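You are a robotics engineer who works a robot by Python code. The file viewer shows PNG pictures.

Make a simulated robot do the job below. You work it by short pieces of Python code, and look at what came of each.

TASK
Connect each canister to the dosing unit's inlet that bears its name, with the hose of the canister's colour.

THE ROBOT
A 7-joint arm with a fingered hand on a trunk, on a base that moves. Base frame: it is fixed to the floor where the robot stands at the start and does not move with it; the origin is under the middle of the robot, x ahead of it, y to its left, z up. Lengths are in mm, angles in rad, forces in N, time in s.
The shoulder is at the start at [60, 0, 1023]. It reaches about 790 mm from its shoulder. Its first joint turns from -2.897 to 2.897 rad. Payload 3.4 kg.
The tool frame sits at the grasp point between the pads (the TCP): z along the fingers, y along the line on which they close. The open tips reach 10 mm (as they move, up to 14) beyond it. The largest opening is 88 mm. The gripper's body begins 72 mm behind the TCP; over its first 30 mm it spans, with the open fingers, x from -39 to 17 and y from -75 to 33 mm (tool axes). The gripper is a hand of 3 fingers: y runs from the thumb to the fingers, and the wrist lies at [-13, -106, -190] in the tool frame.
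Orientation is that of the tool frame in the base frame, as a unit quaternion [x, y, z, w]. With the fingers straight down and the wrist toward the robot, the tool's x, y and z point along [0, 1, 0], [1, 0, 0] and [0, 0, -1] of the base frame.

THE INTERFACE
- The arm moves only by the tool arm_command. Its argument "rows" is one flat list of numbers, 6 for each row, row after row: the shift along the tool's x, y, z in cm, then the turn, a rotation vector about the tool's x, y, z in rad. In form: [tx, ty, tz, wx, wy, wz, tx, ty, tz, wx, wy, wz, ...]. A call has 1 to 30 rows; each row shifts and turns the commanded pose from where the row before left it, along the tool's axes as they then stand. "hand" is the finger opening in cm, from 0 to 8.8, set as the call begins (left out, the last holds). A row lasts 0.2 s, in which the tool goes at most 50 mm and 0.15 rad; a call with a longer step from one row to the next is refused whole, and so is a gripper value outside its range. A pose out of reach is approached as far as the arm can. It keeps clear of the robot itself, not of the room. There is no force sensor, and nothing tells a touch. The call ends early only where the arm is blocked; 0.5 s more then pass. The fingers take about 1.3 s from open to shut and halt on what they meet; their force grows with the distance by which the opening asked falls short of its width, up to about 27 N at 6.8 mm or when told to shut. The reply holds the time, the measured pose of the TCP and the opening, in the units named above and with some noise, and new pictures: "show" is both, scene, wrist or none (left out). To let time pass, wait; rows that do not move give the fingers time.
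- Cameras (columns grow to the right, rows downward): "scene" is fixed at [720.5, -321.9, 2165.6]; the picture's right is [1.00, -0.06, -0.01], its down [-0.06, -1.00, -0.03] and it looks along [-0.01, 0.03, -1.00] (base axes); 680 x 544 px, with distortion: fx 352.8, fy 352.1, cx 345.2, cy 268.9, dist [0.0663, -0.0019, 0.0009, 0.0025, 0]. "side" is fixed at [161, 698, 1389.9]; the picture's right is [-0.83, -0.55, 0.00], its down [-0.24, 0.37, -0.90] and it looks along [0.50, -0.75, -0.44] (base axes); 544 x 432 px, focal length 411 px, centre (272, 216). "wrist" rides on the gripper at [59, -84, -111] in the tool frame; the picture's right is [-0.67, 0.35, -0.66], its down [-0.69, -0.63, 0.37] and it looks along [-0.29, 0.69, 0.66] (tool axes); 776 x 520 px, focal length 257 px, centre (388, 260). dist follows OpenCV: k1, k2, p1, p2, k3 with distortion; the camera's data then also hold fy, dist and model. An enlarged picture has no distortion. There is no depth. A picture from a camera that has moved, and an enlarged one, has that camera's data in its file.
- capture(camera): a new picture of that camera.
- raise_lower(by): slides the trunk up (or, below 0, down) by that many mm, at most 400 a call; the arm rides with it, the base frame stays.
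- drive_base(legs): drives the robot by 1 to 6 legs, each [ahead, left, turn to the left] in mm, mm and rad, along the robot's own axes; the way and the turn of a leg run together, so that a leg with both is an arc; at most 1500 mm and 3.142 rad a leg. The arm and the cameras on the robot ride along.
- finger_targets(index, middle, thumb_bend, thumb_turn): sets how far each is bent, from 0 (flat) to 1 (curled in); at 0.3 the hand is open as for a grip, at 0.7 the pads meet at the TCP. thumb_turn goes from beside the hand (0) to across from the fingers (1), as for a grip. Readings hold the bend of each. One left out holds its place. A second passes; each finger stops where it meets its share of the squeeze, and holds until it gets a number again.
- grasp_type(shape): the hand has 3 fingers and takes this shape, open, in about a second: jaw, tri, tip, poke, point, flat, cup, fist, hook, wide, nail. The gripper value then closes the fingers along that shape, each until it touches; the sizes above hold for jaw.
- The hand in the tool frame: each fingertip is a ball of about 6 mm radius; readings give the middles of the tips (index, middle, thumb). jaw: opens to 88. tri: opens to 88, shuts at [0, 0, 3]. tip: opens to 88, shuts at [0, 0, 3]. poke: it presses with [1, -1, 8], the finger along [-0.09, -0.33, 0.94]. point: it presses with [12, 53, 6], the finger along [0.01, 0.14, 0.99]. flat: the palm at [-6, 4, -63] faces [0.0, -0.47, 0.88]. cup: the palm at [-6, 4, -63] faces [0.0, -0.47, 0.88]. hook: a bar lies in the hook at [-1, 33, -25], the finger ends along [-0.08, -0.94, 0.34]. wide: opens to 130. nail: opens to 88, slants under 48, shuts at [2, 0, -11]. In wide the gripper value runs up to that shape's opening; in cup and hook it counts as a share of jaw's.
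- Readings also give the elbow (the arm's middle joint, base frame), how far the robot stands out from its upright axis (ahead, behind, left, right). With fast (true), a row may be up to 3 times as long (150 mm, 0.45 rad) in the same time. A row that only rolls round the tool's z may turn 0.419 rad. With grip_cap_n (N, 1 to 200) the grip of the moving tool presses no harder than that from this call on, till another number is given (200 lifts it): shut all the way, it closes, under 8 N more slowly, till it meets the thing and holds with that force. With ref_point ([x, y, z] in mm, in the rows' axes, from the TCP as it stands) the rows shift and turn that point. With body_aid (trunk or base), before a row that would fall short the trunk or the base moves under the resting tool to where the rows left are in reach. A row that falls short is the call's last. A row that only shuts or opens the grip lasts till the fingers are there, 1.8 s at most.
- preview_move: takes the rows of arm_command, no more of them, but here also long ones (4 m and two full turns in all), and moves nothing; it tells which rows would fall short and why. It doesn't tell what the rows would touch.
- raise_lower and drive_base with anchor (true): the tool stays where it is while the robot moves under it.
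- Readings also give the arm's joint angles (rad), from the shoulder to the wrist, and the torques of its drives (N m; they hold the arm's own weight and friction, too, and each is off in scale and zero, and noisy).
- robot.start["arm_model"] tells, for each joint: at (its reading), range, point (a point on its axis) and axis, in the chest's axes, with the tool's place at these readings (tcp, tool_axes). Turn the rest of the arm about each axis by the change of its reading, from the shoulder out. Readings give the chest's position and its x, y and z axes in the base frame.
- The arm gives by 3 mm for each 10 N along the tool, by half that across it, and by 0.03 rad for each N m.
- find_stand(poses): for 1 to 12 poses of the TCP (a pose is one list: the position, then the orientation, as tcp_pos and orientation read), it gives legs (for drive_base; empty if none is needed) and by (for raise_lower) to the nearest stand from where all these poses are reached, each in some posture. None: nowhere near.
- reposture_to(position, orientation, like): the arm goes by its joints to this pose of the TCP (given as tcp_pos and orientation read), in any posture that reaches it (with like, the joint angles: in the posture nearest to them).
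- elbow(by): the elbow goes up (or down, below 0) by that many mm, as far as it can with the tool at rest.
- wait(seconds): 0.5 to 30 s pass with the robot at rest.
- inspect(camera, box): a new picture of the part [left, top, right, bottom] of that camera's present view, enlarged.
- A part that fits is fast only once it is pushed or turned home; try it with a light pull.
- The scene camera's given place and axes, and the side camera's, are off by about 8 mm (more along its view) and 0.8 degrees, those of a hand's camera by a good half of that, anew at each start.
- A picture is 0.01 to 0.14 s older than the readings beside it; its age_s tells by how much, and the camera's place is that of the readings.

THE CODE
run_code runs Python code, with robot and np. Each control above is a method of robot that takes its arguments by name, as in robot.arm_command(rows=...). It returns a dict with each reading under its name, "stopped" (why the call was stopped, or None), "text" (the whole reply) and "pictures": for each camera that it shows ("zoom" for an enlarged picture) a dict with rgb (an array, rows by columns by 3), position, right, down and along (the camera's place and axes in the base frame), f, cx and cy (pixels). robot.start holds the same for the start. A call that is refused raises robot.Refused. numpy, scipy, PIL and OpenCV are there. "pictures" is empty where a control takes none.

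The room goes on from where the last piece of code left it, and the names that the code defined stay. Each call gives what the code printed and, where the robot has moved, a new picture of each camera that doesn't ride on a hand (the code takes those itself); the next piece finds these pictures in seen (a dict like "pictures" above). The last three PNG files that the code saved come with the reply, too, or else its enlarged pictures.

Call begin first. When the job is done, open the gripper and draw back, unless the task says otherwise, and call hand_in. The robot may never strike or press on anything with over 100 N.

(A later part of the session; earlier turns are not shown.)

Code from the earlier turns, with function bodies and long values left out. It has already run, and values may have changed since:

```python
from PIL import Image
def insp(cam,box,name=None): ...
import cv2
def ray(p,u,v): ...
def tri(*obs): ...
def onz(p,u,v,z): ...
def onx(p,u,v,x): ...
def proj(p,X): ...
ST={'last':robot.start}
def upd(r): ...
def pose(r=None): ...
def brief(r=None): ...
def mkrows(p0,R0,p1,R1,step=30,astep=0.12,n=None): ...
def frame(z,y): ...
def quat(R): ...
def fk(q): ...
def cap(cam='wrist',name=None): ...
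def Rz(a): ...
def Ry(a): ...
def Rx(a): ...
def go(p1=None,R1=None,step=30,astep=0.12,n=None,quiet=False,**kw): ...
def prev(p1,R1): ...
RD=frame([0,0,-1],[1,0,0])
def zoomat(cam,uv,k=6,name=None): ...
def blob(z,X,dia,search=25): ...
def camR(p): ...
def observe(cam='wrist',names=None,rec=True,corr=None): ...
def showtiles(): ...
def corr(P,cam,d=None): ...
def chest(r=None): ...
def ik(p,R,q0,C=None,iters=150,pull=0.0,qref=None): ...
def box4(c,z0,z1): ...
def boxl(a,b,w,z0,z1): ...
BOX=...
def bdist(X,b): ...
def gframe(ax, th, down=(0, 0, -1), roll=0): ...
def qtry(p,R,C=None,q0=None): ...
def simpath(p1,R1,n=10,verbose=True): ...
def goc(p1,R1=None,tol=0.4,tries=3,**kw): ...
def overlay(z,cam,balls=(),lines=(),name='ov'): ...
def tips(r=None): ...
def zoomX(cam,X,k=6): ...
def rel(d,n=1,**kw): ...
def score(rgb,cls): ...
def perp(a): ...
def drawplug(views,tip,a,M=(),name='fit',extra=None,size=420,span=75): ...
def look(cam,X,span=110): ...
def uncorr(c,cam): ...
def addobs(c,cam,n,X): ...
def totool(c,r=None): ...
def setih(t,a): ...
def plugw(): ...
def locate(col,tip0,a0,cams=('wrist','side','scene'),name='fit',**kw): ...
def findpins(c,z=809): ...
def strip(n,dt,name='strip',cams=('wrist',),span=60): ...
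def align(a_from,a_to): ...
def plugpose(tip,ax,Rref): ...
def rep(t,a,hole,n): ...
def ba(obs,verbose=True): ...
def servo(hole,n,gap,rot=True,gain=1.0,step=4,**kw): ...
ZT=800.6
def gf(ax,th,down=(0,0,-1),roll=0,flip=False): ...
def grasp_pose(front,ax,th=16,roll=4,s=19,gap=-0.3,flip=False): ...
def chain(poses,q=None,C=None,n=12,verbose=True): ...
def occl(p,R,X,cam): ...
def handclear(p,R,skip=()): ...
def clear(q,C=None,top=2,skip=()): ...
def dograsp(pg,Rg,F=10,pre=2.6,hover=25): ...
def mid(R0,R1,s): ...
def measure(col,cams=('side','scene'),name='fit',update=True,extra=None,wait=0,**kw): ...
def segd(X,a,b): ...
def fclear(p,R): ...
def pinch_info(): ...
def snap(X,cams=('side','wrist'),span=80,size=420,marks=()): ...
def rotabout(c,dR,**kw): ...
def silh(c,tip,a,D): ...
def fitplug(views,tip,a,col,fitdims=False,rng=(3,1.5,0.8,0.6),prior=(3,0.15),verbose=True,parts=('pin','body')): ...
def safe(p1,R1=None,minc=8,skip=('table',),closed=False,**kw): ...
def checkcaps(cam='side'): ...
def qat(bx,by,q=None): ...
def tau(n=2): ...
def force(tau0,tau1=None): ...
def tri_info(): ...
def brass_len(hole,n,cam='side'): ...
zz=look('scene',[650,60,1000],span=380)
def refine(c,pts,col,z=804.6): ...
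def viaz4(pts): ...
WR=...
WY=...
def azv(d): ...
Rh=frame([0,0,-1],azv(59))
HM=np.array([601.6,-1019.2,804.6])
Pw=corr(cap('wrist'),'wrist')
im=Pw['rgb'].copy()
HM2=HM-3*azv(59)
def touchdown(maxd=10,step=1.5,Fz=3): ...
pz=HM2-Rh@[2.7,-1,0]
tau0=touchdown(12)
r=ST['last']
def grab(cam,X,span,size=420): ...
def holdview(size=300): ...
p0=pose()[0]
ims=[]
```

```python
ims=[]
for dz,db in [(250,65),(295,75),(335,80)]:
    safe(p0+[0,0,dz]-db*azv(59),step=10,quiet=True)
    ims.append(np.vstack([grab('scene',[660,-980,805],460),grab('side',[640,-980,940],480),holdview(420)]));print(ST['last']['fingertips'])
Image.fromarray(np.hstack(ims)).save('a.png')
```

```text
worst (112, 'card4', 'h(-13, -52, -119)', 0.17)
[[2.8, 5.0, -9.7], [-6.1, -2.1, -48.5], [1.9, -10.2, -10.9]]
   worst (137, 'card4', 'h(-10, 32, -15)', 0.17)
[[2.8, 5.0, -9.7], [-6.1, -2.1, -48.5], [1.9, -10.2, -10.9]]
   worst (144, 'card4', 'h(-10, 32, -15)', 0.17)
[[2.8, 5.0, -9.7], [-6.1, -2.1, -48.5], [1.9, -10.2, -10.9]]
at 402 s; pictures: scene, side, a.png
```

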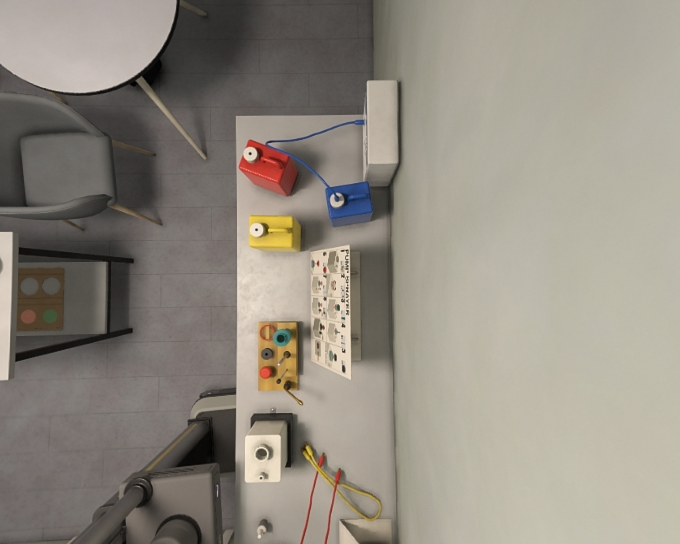

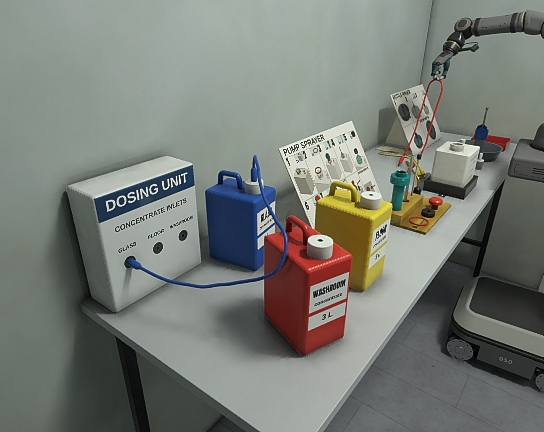

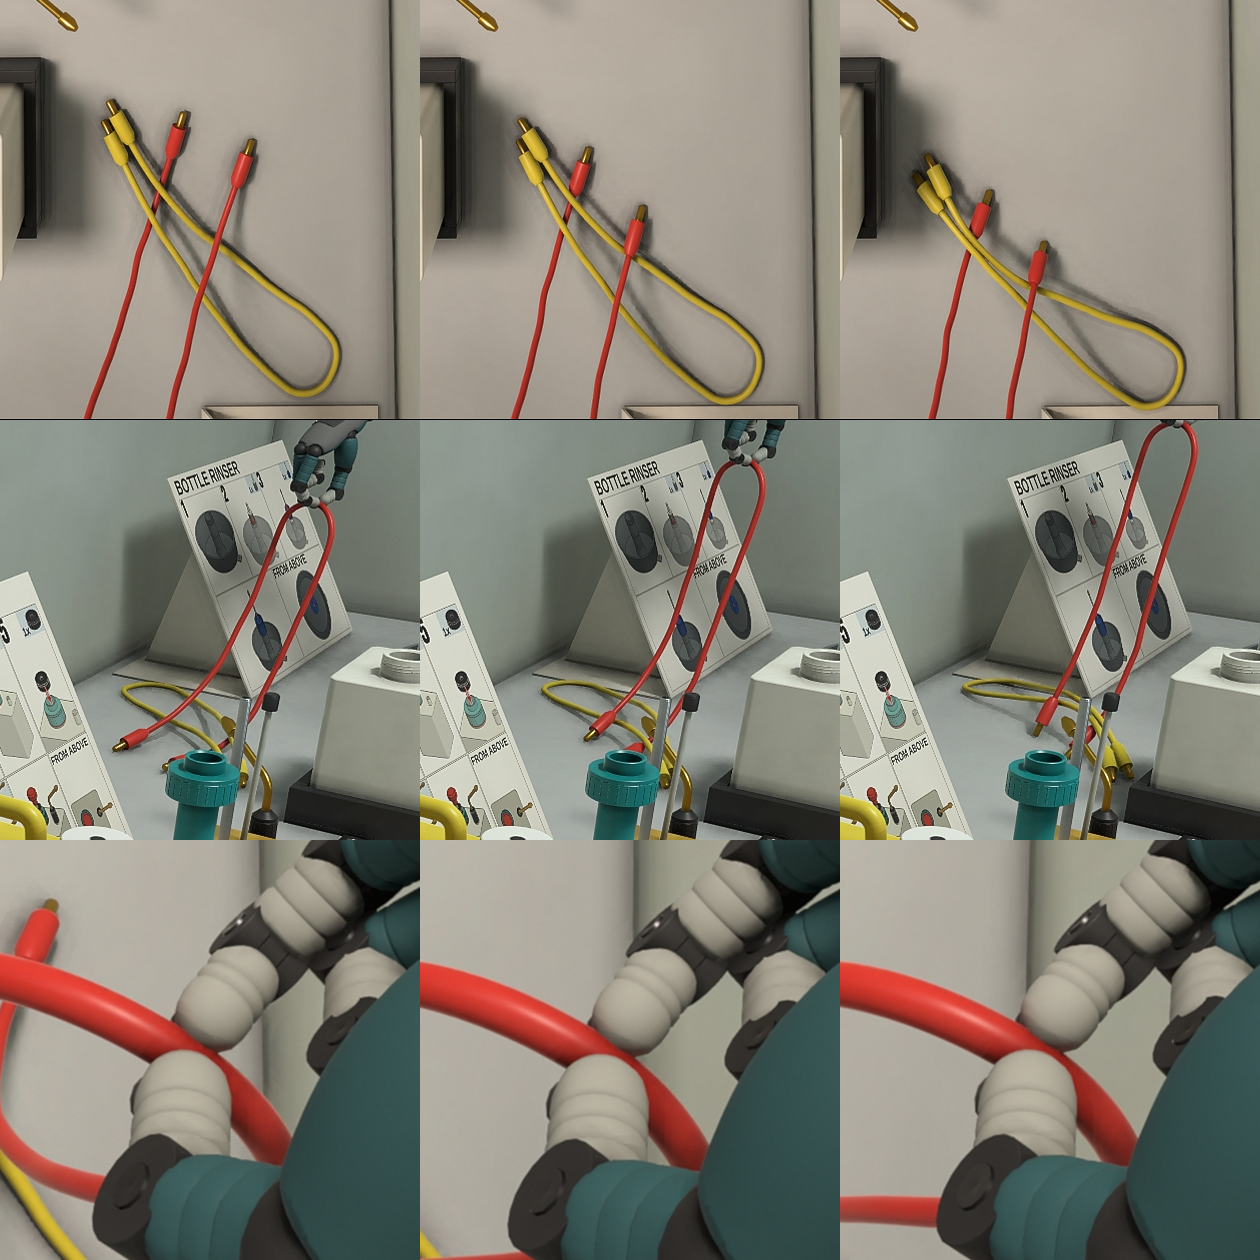

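```python
ims=[]
for pp in [(590,-1010,1185),(615,-950,1212),(620,-935,1260)]:
    safe(pp,step=10,quiet=True)
    ims.append(np.vstack([grab('scene',[660,-980,805],460),grab('side',[640,-980,980],520),holdview(420)]));print(ST['last']['fingertips'])
Image.fromarray(np.hstack(ims)).save('a.png');brief()
```

```text
worst (170, 'card4', 'h(-10, 32, -15)', 0.17)
[[2.8, 5.0, -9.7], [-6.1, -2.1, -48.5], [1.9, -10.2, -10.9]]
   worst (211, 'card4', 'h(0, -32, -15)', 0.17)
[[2.8, 5.0, -9.7], [-6.1, -2.1, -48.5], [1.9, -10.2, -10.9]]
   worst (215, 'tank', 'upper', 1.0)
[[2.8, 5.0, -9.7], [-6.1, -2.1, -48.5], [1.9, -10.2, -10.9]]
t 409.5 p [ 618.6 -936.4 1258.6] w 0.5 stop None q [-0.12, 0.82, 0.24, 0.22, 0.25, 1.63, -0.69] elb [329.2, -1075.1, 1262.1]
at 410 s; pictures: scene, side, a.png
```

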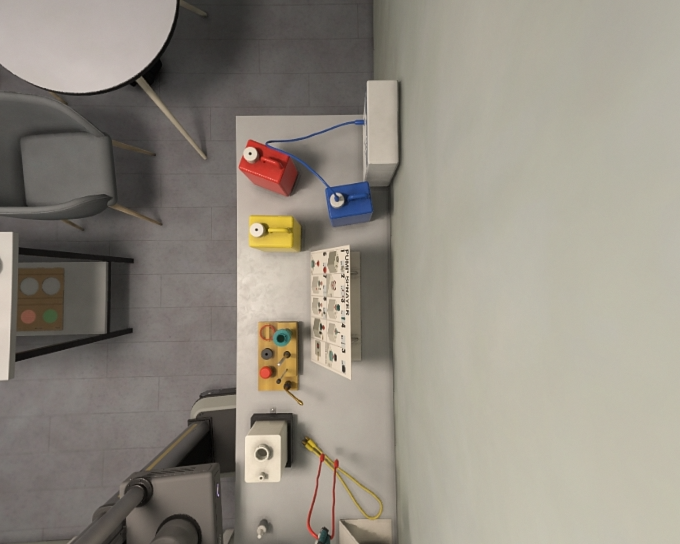

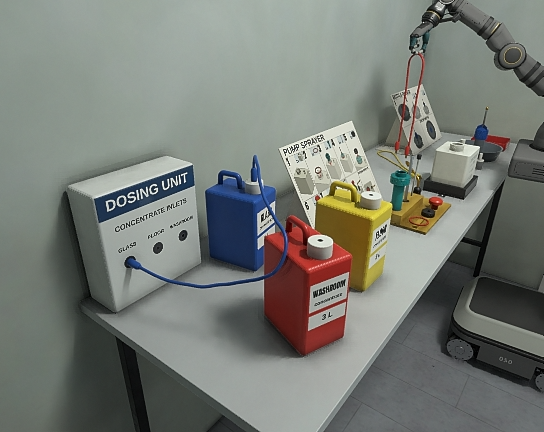

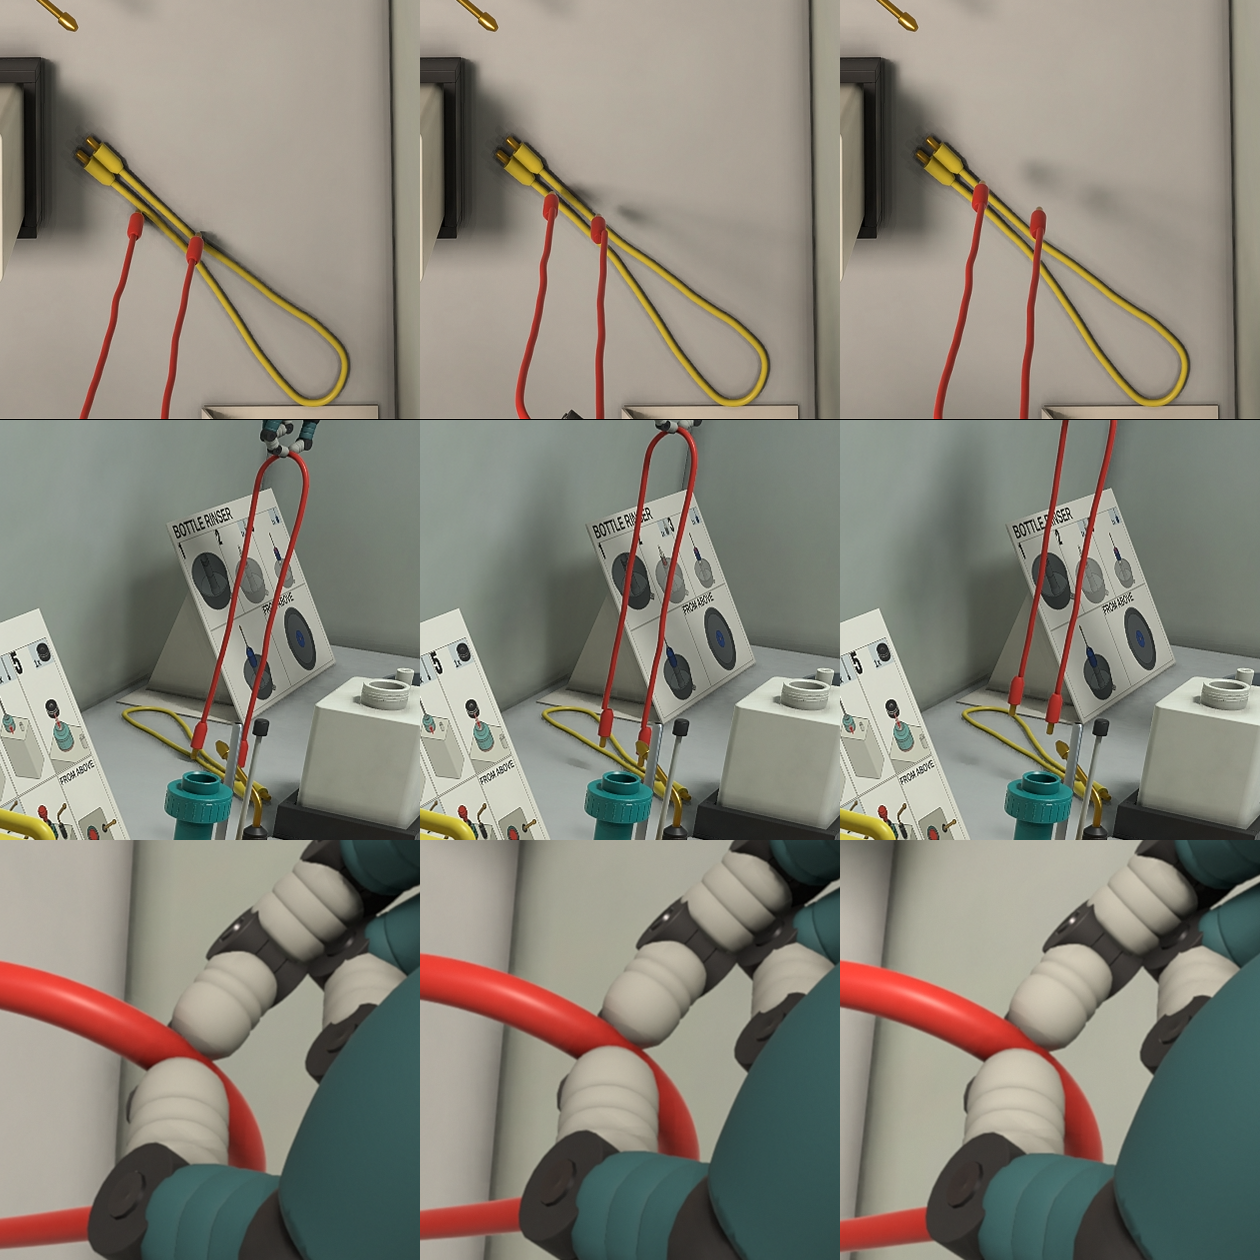

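```python
safe([605,-1075,1262],RD,step=12,astep=0.05)
upd(robot.wait(seconds=1.5))
zz=look('scene',[480,-1080,805],span=420);im=zz['rgb'].copy()
for x in range(220,640,20):
    for y in (-1045,-1115): cv2.circle(im,tuple(int(v) for v in proj(zz,[x,y,ZT])),2,(0,255,0),-1)
Image.fromarray(im).save('a.png')
Pw=cap('wrist','w');Image.fromarray(grab('side',[600,-1080,1000],600,600)).save('b.png')
```

```text
Traceback (most recent call last):
  File "code96", line 2, in <module>
    safe([605,-1075,1262],RD,step=12,astep=0.05)
    ~~~~^^^^^^^^^^^^^^^^^^^^^^^^^^^^^^^^^^^^^^^^
  File "code72", line 7, in safe
    if not ok: raise RuntimeError('ik fails at %.2f %s'%(s,q.round(2).tolist()))
               ^^^^^^^^^^^^^^^^^^^^^^^^^^^^^^^^^^^^^^^^^^^^^^^^^^^^^^^^^^^^^^^^^
RuntimeError: ik fails at 0.10 [-0.19, 1.09, 0.21, 0.05, 0.21, 1.91, -0.55]
at 410 s; pictures: none, as the robot has not moved
```

```python
import inspect as _i
print(BOX)
r=robot.wait(seconds=0.5); print(r['text'])
```

```text
{'red': (array([484. , 101.5]), array([ 0.9, -0.4]), np.float64(70.92601779319067), np.float64(51.22987409705396), 802.5, 1001), 'yel': (array([ 488., -134.]), array([ 1. , -0.1]), np.float64(72.24956747275377), np.float64(51.696228102251325), 802.5, 1001), 'blue': (array([756. , -46.2]), array([1. , 0.1]), np.float64(72.72765980010631), np.float64(52.4028863708861), 802.5, 1001), 'redH': (array([511.5,  88. ]), array([ 0.9, -0.4]), np.float64(37.12478956169314), 8.0, 1000, 1045), 'yelH': (array([ 521.5, -135. ]), array([ 1. , -0.1]), np.float64(36.62308015445998), 8.0, 1000, 1045), 'blueH': (array([787., -45.]), array([1. , 0.1]), np.float64(36.124783736376884), 8.0, 1000, 1042), 'unit': (array([876.5, 170.5]), array([ 1. , -0.1]), np.float64(50.00121448525027), 127.0, 802.5, 1083),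 'table': (array([ 584.5, -821.2]), array([ 1. , -0.1]), np.float64(303.579581823284), np.float64(1160.6853848050298), 772.5, 802.5), 'card': (array([ 735., -413.]), array([ 1. , -0.1]), np.float64(55.08175741568164), 210.0, 802.5, 1078), 'card2': (array([ 630. , -407.5]), array([ 1., -0.]), np.float64(50.06246098625196), 210.0, 802.5, 985), 'wall': (array([1012., -410.]), array([ 1. , -0.1]), np.float64(100.17983829094555), 3000.0, 0, 3000), 'capR': (array([444.3, 119.6]), array([1., 0.]), np.float64(21.0), 21.0, 1000, 1027.2), 'capY': (array([ 447.6, -129.8]), array([1., 0.]), np.float64(21.0), 21.0, 1000, 1027.2), 'capB': (array([716. , -50.4]), array([1., 0.]), np.float64(21.0), 21.0, 1000, 1027.2), 'board': (array([ 448. , -582.5]), array([ 1. , -0.1]), np.float64(76.16429609731846), np.float64(128.281916106675), 800.6, 860), 'tall': (array([ 482.5, -582.5]), array([-0.1, -1. ]), np.float64(117.73911839316617), 30.0, 800.6, 996), 'wand': (array([ 511.5, -716. ]), array([ 0.8, -0.6]), np.float64(42.40577790820492), 12.0, 800.6, 925), 'tank': (array([ 408.8, -886.2]), array([ 1. , -0.1]), np.float64(77.92704921912545), np.float64(99.01578157041432), 800.6, 962), 'neck': (array([ 410., -885.]), array([-0., -1.]), np.float64(60.07495318350236), 28.0, 800.6, 988), 'card3': (array([  721.2, -1394.5]), array([ 1. , -0.1]), np.float64(102.45639316314039), np.float64(219.81426819021553), 800.6, 900), 'card4': (array([  745.8, -1396. ]), array([ 1. , -0.1]), np.float64(77.91060582488112), np.float64(219.81426819021553), 800.6, 1075)}
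clock: 413.1
tcp_pos: [618.6, -936.3, 1258.4]
orientation: [0.267, 0.964, -0.002, -0.001]
width: 0.5
shape: nail
bend: [0.75, 1.0, 0.5, 1.0]
fingertips: [[2.8, 5.0, -9.7], [-6.1, -2.1, -48.5], [1.9, -10.2, -10.9]]
joint angles: [-0.124, 0.822, 0.243, 0.216, 0.253, 1.632, -0.689]
joint torques: [0.41, -13.43, 0.6, -5.42, 0.32, -0.5, 0.14]
elbow: [329.2, -1075.1, 1262.1]
trunk travel left (down, up): [-581.0, 9.0]
robot x, y, heading: [56.8, -1114.1, 0.016]
stands out: [597.0, 269.0, 275.0, 276.0]
chest position: [59.2, -1114.6, 1106.6]
chest axes: [[0.9999, 0.0153, -0.0001], [-0.0153, 0.9999, -0.0007], [0.0001, 0.0007, 1.0]]
at 413 s; pictures: scene, side
```

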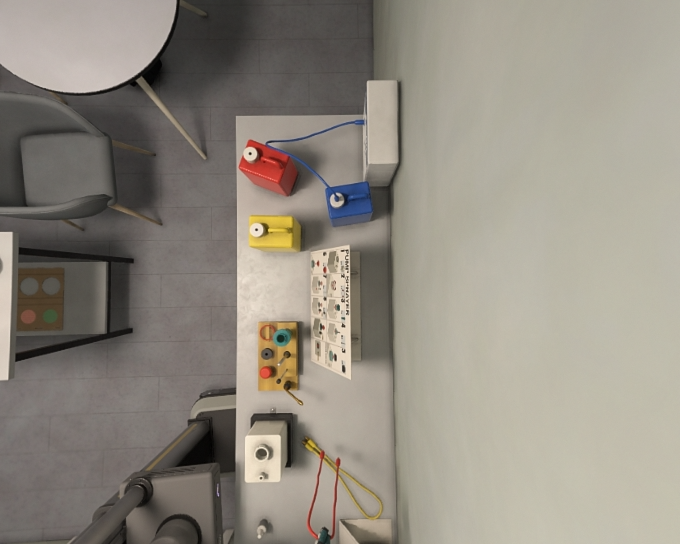

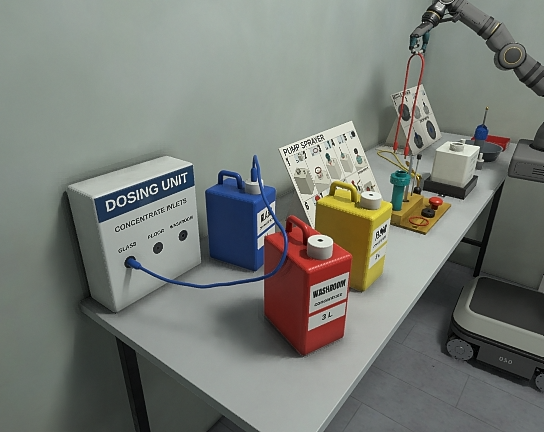

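```python
import io
s=''
for f in [go,goc,gframe,gf,grasp_pose,dograsp,insp,cap,corr,score,findpins,locate,measure,plugpose,setih,servo,rep,brass_len]:
    try:
        s+=_i.getsource(f)+'\n'
    except Exception as e:
        s+=str((f.__name__, f.__code__.co_varnames[:f.__code__.co_argcount], f.__defaults__))+'\n'
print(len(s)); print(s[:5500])
SRC=s
```

```text
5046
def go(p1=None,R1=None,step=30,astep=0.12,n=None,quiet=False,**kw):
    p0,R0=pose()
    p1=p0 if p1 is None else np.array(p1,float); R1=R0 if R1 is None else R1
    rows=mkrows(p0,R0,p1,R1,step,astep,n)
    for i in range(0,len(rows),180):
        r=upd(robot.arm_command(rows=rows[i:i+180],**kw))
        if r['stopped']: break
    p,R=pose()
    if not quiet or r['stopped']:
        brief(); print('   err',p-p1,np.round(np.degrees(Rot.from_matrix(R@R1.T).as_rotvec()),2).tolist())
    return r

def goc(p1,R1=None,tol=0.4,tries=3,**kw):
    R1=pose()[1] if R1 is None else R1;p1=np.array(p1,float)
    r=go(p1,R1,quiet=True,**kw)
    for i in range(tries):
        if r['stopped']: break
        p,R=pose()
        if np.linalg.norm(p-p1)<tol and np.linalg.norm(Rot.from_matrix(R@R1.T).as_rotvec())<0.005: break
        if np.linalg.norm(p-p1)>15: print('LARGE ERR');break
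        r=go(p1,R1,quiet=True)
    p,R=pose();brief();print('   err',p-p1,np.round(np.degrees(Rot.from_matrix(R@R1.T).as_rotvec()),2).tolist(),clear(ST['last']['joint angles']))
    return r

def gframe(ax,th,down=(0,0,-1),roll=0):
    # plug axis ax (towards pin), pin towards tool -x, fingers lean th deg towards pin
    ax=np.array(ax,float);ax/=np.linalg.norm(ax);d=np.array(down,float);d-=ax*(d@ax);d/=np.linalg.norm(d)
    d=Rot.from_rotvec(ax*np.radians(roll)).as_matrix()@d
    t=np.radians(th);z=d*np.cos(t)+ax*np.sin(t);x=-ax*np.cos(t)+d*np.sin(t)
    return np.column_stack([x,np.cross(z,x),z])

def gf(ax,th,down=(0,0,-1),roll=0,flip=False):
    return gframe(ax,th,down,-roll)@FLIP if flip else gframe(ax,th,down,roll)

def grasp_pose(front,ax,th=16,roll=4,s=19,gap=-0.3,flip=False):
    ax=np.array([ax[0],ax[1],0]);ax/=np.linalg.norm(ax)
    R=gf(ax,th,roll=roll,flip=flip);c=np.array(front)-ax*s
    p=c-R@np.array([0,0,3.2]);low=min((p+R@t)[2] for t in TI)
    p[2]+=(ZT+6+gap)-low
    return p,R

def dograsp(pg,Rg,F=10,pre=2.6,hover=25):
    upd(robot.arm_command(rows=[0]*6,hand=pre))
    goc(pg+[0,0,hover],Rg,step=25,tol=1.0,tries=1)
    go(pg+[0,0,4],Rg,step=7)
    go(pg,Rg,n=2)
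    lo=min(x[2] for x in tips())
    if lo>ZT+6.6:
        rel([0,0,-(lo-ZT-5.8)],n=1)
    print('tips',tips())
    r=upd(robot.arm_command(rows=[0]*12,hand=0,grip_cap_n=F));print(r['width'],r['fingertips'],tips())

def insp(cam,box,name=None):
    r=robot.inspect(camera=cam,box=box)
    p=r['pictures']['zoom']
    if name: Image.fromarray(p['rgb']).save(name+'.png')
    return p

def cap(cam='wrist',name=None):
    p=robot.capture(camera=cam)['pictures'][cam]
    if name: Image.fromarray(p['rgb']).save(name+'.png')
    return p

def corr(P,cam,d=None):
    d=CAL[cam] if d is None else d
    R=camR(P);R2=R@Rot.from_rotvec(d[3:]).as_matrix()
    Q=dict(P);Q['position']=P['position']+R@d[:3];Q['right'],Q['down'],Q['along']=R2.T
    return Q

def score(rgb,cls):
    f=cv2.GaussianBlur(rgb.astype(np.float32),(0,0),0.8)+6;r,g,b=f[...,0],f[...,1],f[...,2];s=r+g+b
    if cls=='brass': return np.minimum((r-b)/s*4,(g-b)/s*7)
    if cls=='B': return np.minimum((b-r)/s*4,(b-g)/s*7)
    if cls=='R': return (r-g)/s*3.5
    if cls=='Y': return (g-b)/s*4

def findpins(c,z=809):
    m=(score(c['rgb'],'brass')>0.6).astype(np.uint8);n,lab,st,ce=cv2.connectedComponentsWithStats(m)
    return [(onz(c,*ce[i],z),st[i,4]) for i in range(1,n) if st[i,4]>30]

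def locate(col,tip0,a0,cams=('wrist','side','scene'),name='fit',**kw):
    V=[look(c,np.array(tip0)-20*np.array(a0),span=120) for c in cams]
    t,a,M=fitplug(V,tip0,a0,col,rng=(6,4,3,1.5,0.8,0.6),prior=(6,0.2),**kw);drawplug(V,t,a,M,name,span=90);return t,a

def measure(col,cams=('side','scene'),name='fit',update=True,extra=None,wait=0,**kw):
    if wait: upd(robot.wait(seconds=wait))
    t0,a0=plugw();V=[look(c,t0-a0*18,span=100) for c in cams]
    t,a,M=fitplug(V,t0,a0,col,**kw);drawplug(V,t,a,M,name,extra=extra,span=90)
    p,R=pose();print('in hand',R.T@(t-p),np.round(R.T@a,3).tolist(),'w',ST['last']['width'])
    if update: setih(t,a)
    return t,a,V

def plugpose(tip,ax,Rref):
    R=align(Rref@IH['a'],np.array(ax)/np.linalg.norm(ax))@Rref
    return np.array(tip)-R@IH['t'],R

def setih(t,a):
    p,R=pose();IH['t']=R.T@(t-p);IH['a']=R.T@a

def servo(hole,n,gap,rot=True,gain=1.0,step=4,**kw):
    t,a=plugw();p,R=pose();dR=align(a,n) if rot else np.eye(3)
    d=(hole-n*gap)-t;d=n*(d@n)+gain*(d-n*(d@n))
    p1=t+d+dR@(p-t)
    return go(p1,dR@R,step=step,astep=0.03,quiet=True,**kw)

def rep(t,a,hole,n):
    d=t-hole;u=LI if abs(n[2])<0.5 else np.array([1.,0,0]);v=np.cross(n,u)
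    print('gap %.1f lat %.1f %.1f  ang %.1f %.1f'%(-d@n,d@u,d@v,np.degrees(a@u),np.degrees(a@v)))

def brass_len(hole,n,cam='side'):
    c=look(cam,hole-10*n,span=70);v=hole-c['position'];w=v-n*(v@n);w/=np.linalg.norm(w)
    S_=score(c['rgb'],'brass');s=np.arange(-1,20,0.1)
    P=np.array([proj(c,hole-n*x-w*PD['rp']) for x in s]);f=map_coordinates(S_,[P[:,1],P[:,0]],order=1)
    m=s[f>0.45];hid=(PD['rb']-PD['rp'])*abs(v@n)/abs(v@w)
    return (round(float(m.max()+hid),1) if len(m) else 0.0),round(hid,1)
at 413 s; pictures: none, as the robot has not moved
```

```python
print(SRC[5500:11500])
from PIL import Image
im=grab('scene',[520,-1020,801],span=620,size=900)
Image.fromarray(im).save('a.png')
```

```text
at 416 s; pictures: a.png
```

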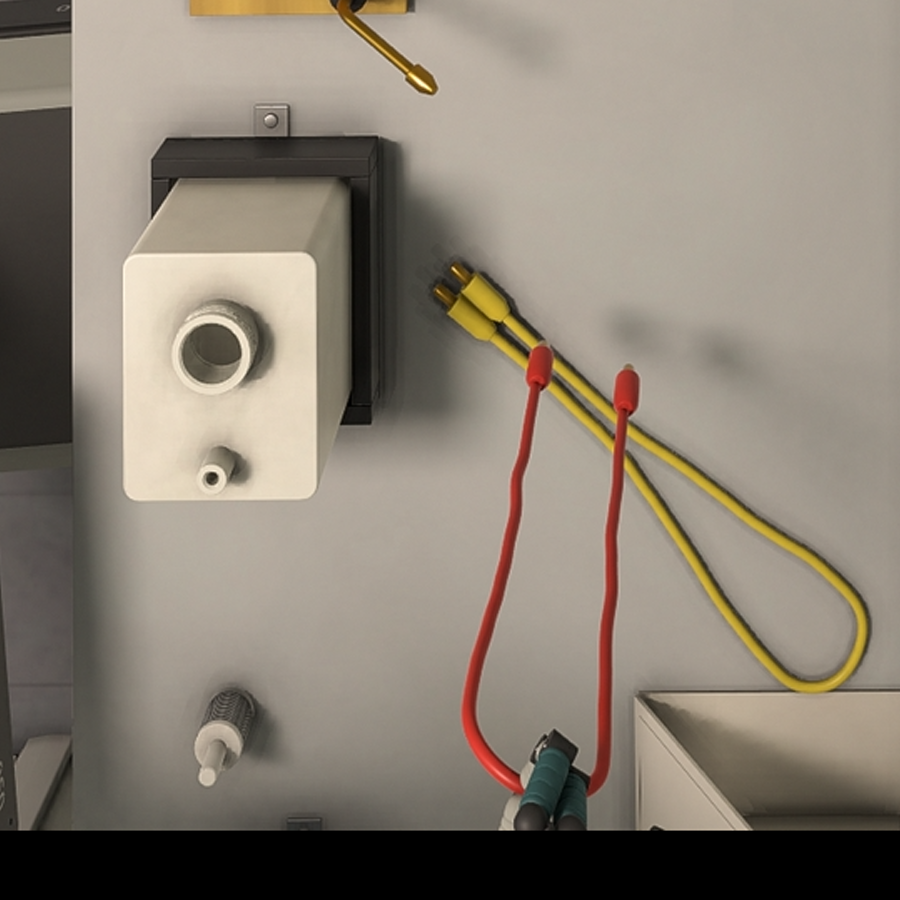

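```python
safe([590,-1060,1255],step=15)
safe([590,-1075,1255],RD,step=15,astep=0.08)
upd(robot.wait(seconds=2))
Image.fromarray(robot.start['pictures']['scene']['rgb']).save('s0.png')
im=grab('scene',[520,-1020,801],span=620,size=700)
im2=grab('side',[590,-1075,1020],span=600,size=700)
Image.fromarray(np.hstack([im,im2])).save('a.png')
cap('wrist','w')
```

```text
Traceback (most recent call last):
  File "code100", line 1, in <module>
    safe([590,-1060,1255],step=15)
    ~~~~^^^^^^^^^^^^^^^^^^^^^^^^^^
  File "code72", line 7, in safe
    if not ok: raise RuntimeError('ik fails at %.2f %s'%(s,q.round(2).tolist()))
               ^^^^^^^^^^^^^^^^^^^^^^^^^^^^^^^^^^^^^^^^^^^^^^^^^^^^^^^^^^^^^^^^^
RuntimeError: ik fails at 0.17 [-0.14, 1.01, 0.24, 0.05, 0.25, 1.83, -0.67]
at 416 s; pictures: none, as the robot has not moved
```

```python
p0,R0=pose()
rows=mkrows(p0,R0,np.array([590,-1060,1255.]),R0,15,0.1,None)
print(robot.preview_move(rows=rows)['text'])
```

```text
every row is in reach
fingertips at the last pose, as now bent (base frame): [[590.0, -1054.0, 1265.0], [595.0, -1065.0, 1304.0], [583.0, -1067.0, 1266.0]]
at 418 s; pictures: scene, side
```

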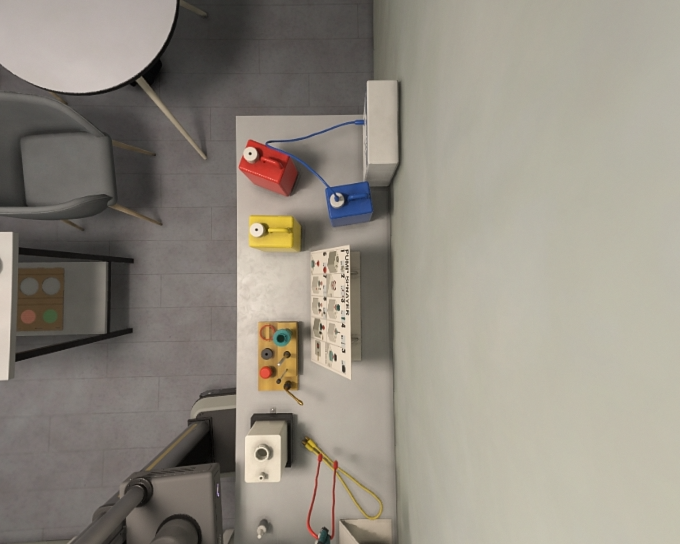

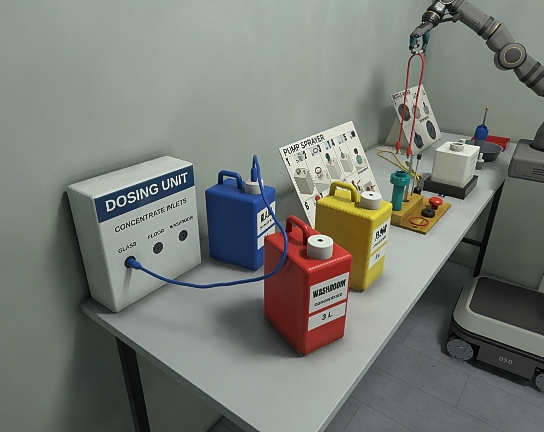

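```python
go([580,-1060,1250],step=15)
print(ST['last']['joint angles'])
go([580,-1075,1245],RD,step=15,astep=0.08)
upd(robot.wait(seconds=2))
Image.fromarray(robot.start['pictures']['scene']['rgb']).save('s0.png')
im=grab('scene',[520,-1020,801],span=620,size=700)
im2=grab('side',[590,-1075,1020],span=600,size=700)
Image.fromarray(np.hstack([im,im2])).save('a.png')
cap('wrist','w');print(ST['last']['joint angles'])
```

```text
t 423.3 p [  579.8 -1059.8  1248.6] w 0.5 stop None q [0.27, 0.36, 0.22, 1.0, 0.48, 1.47, -1.05] elb [242.7, -1136.5, 1342.6]
   err [-0.2  0.2 -1.4] [0.11, -0.03, 0.0]
[0.267, 0.363, 0.225, 1.002, 0.483, 1.468, -1.054]
t 426.4 p [  580.2 -1075.8  1244.8] w 0.4 stop None q [0.07, 0.07, 0.14, 1.38, -0.06, 1.05, 0.09] elb [172.2, -1113.2, 1362.2]
   err [ 0.2 -0.8 -0.2] [0.16, 0.16, 0.16]
[0.072, 0.073, 0.136, 1.381, -0.059, 1.047, 0.084]
at 430 s; pictures: scene, side, s0.png, a.png, w.png
```

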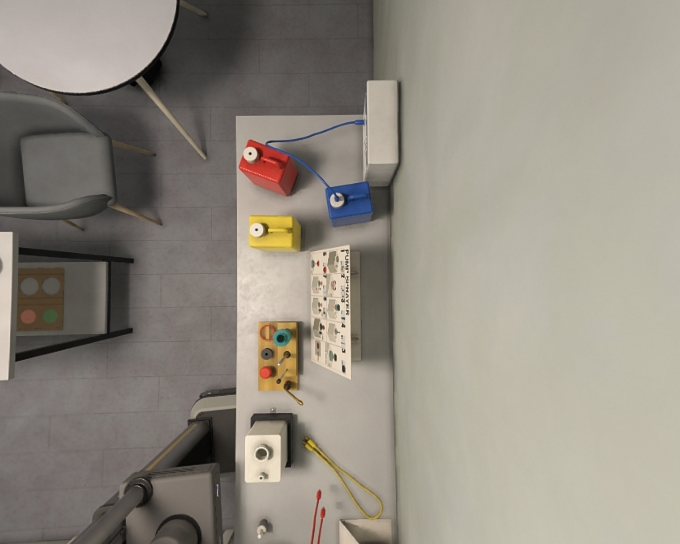

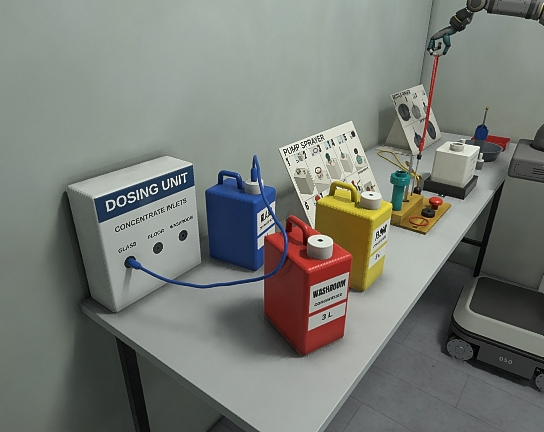

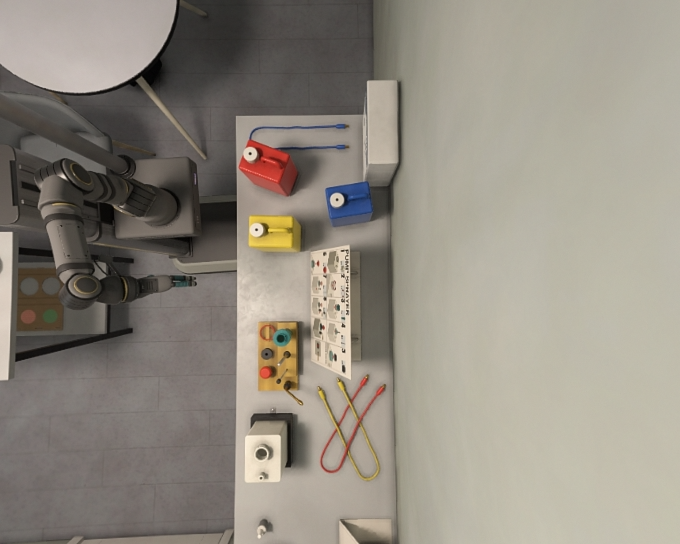

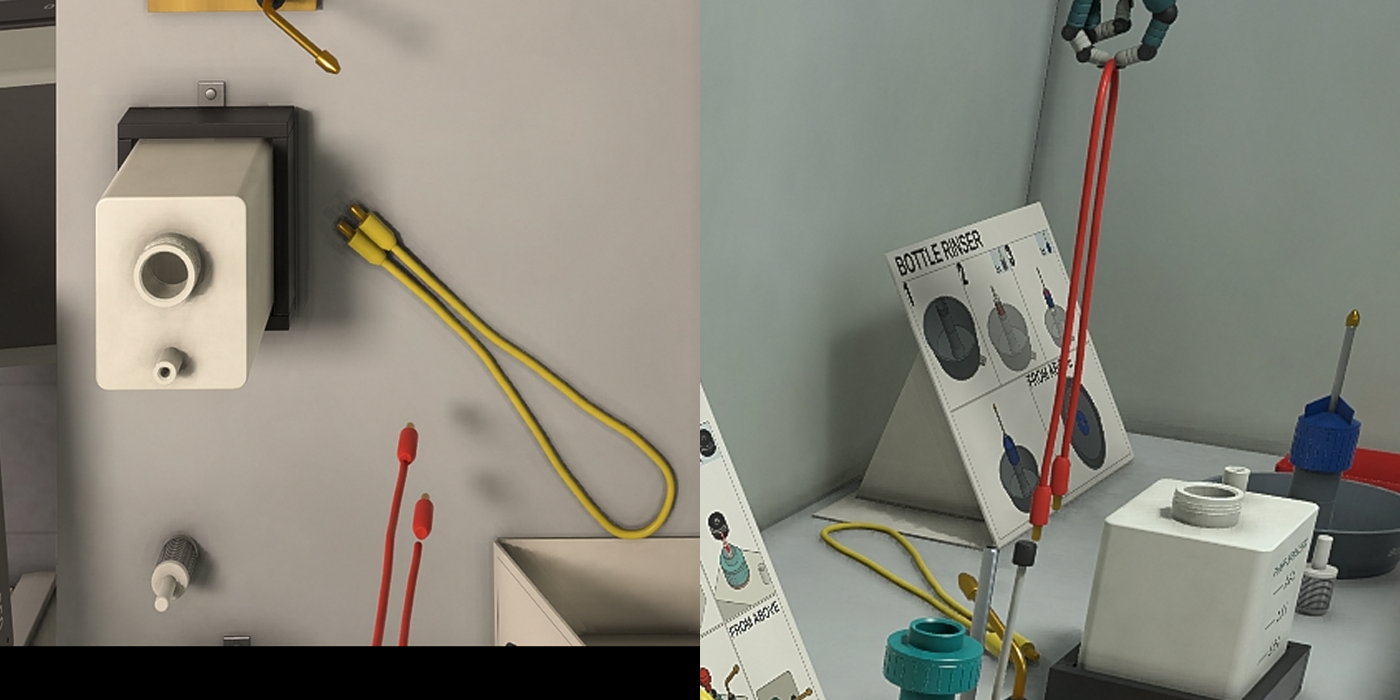

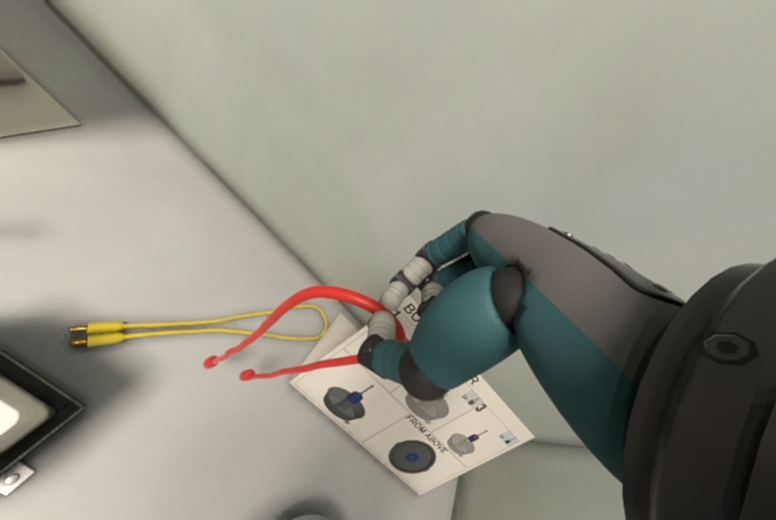

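```python
def path(pts,R=None,step=20,**kw):
    p0,R0=pose();rows=[]
    for x in pts:
        if isinstance(x,tuple): p1,R1=np.array(x[0],float),x[1]
        else: p1,R1=np.array(x,float),(R0 if R is None else R)
        rows+=list(mkrows(p0,R0,p1,R1,step,0.1,None));p0,R0=p1,R1
    for i in range(0,len(rows),180):
        r=upd(robot.arm_command(rows=[float(v) for v in rows[i:i+180]],**kw))
        if r['stopped']: break
    brief();print('   err',pose()[0]-p0)
    return r
go([632,-1088,1225],RD,step=10)
upd(robot.wait(seconds=1))
T=np.array([648,-1090,800.]);L=395
pts=[[632,-1088,1203]]+[[T[0]-L*np.cos(np.radians(f)),-1088+(85-f)*0.12,T[2]+L*np.sin(np.radians(f))] for f in (84,78,72,66,60,54)]
path(pts,RD,step=15)
im=grab('scene',[520,-1020,801],span=620,size=700)
im2=grab('side',[590,-1075,1020],span=600,size=700)
Image.fromarray(np.hstack([im,im2])).save('a.png')
cap('wrist','w');print(ST['last']['joint angles'])
```

```text
t 434.4 p [  632.9 -1088.8  1224. ] w 0.4 stop None q [0.08, 0.27, 0.12, 1.21, -0.07, 1.02, 0.07] elb [221.3, -1117.3, 1352.8]
   err [ 0.9 -0.8 -1. ] [0.0, 0.0, -0.24]
t 440.0 p [  413.  -1082.5  1121.9] w 0.4 stop None q [0.06, -0.61, 0.09, 2.38, 0.04, 0.72, 0.02] elb [-3.0, -1106.3, 1342.7]
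   err [-2.8  1.8  2.3]
[0.063, -0.606, 0.094, 2.381, 0.042, 0.724, 0.021]
at 441 s; pictures: scene, side, a.png, w.png
```

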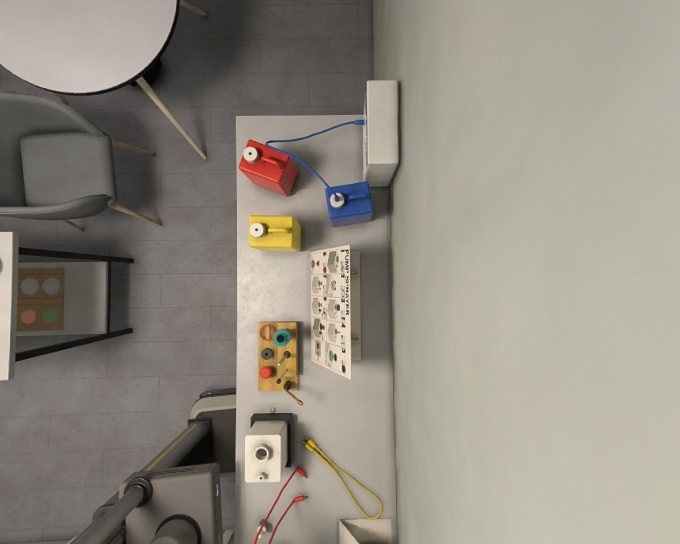

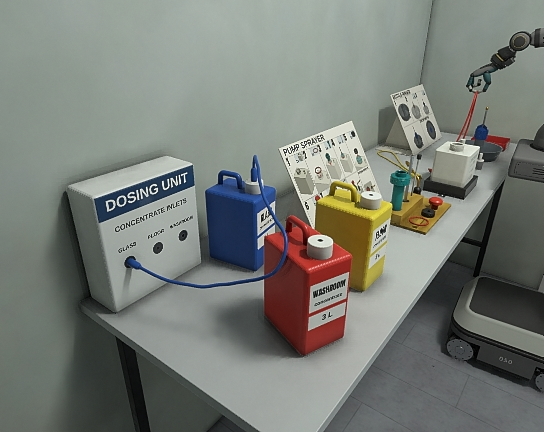

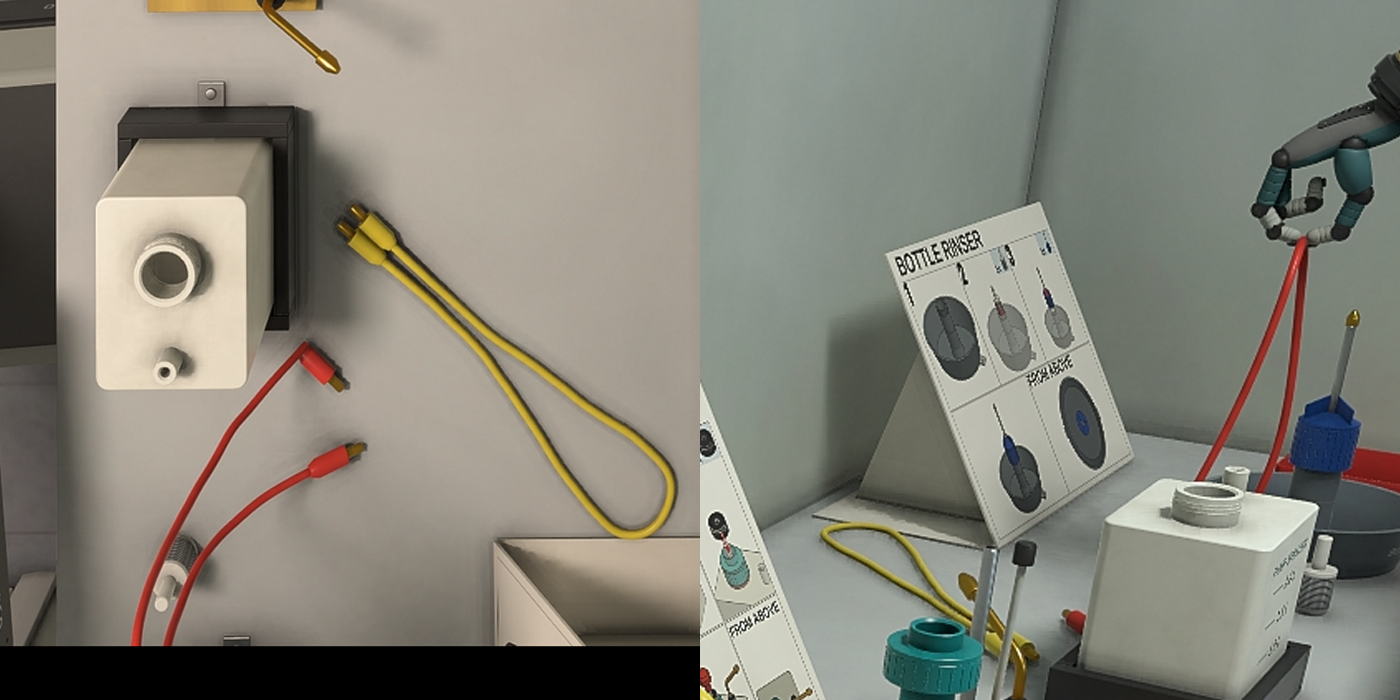

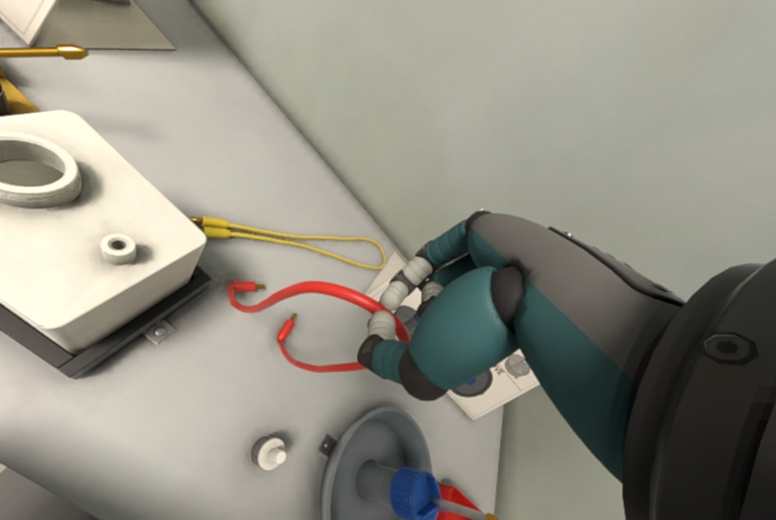

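```python
path([[470,-1095,1170],[520,-1100,1225],[560,-1100,1250],[640,-1092,1240]],RD,step=14)
upd(robot.wait(seconds=2.5))
im=grab('scene',[520,-1020,801],span=620,size=700)
im2=grab('side',[590,-1075,1020],span=600,size=700)
Image.fromarray(np.hstack([im,im2])).save('a.png')
cap('wrist','w');print(ST['last']['joint angles'])
```

```text
t 447.1 p [  641.5 -1093.5  1239.4] w 0.4 stop None q [0.05, 0.33, 0.08, 1.08, -0.05, 1.09, 0.04] elb [234.5, -1117.4, 1345.0]
   err [ 1.5 -1.5 -0.6]
[0.052, 0.326, 0.077, 1.08, -0.049, 1.089, 0.037]
at 451 s; pictures: scene, side, a.png, w.png
```

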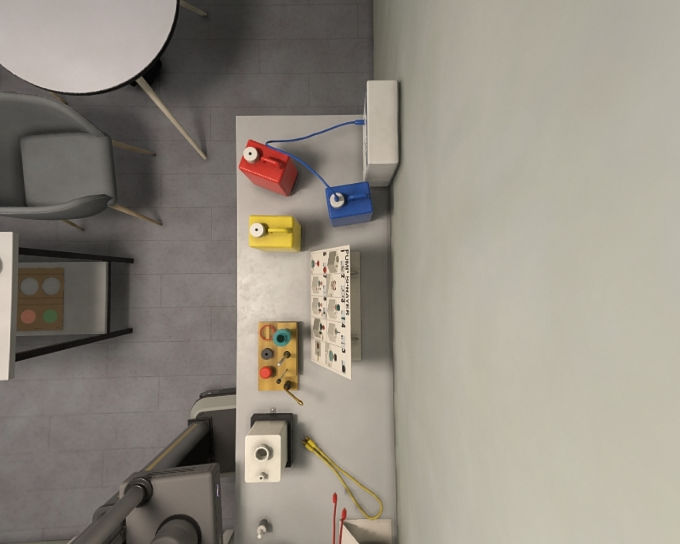

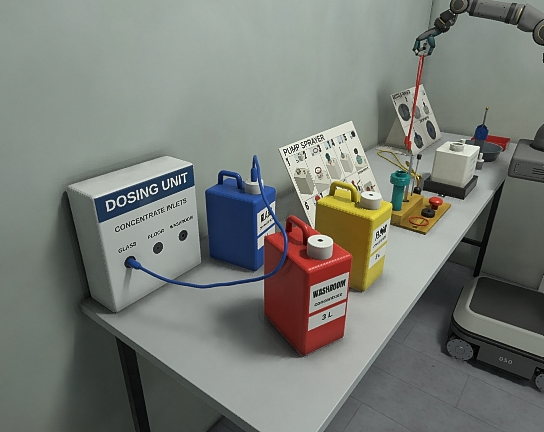

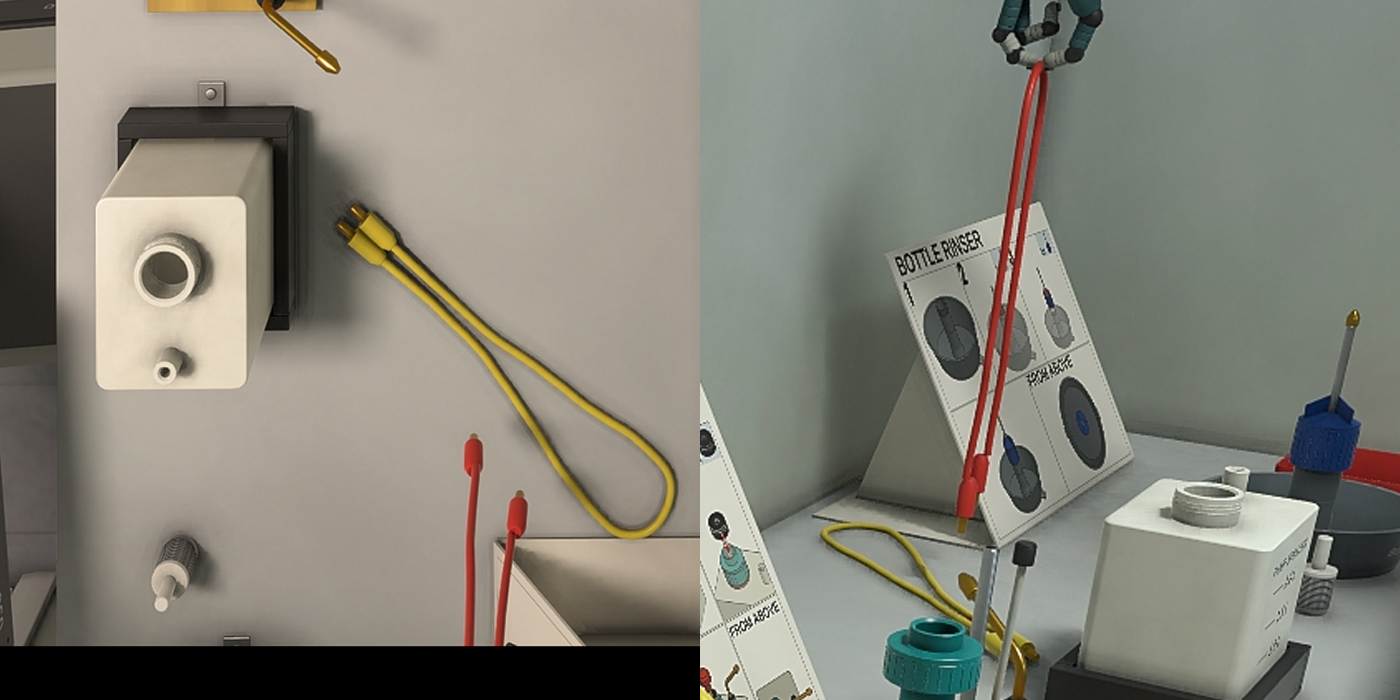

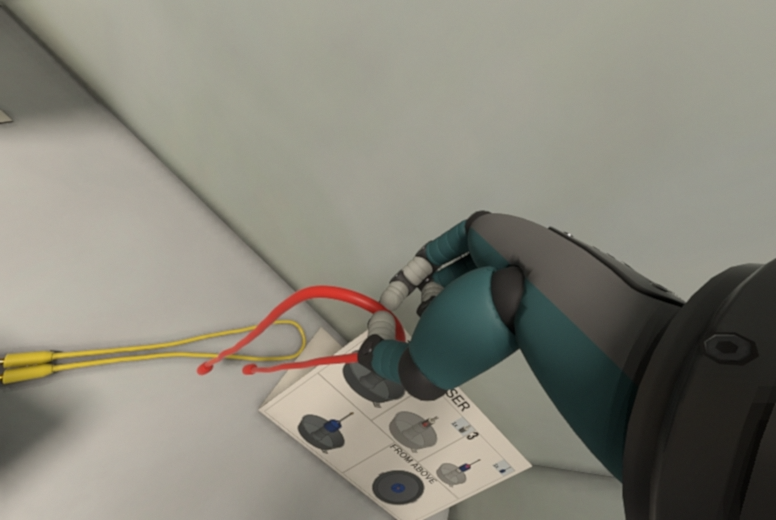

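```python
path([[642,-1092,1205],[622,-1092,1188],[590,-1090,1165],[548,-1088,1122],[478,-1085,1050]],RD,step=12)
im=grab('scene',[520,-1020,801],span=620,size=700)
im2=grab('side',[590,-1075,1020],span=600,size=700)
Image.fromarray(np.hstack([im,im2])).save('a.png')
cap('wrist','w');print(ST['last']['joint angles'])
```

```text
t 459.0 p [  476.  -1085.1  1052.2] w 0.4 stop None q [0.05, -0.26, 0.09, 2.36, -0.04, 0.4, 0.09] elb [87.3, -1112.7, 1368.9]
   err [-2.  -0.1  2.2]
[0.051, -0.257, 0.089, 2.356, -0.04, 0.396, 0.093]
at 459 s; pictures: scene, side, a.png, w.png
```

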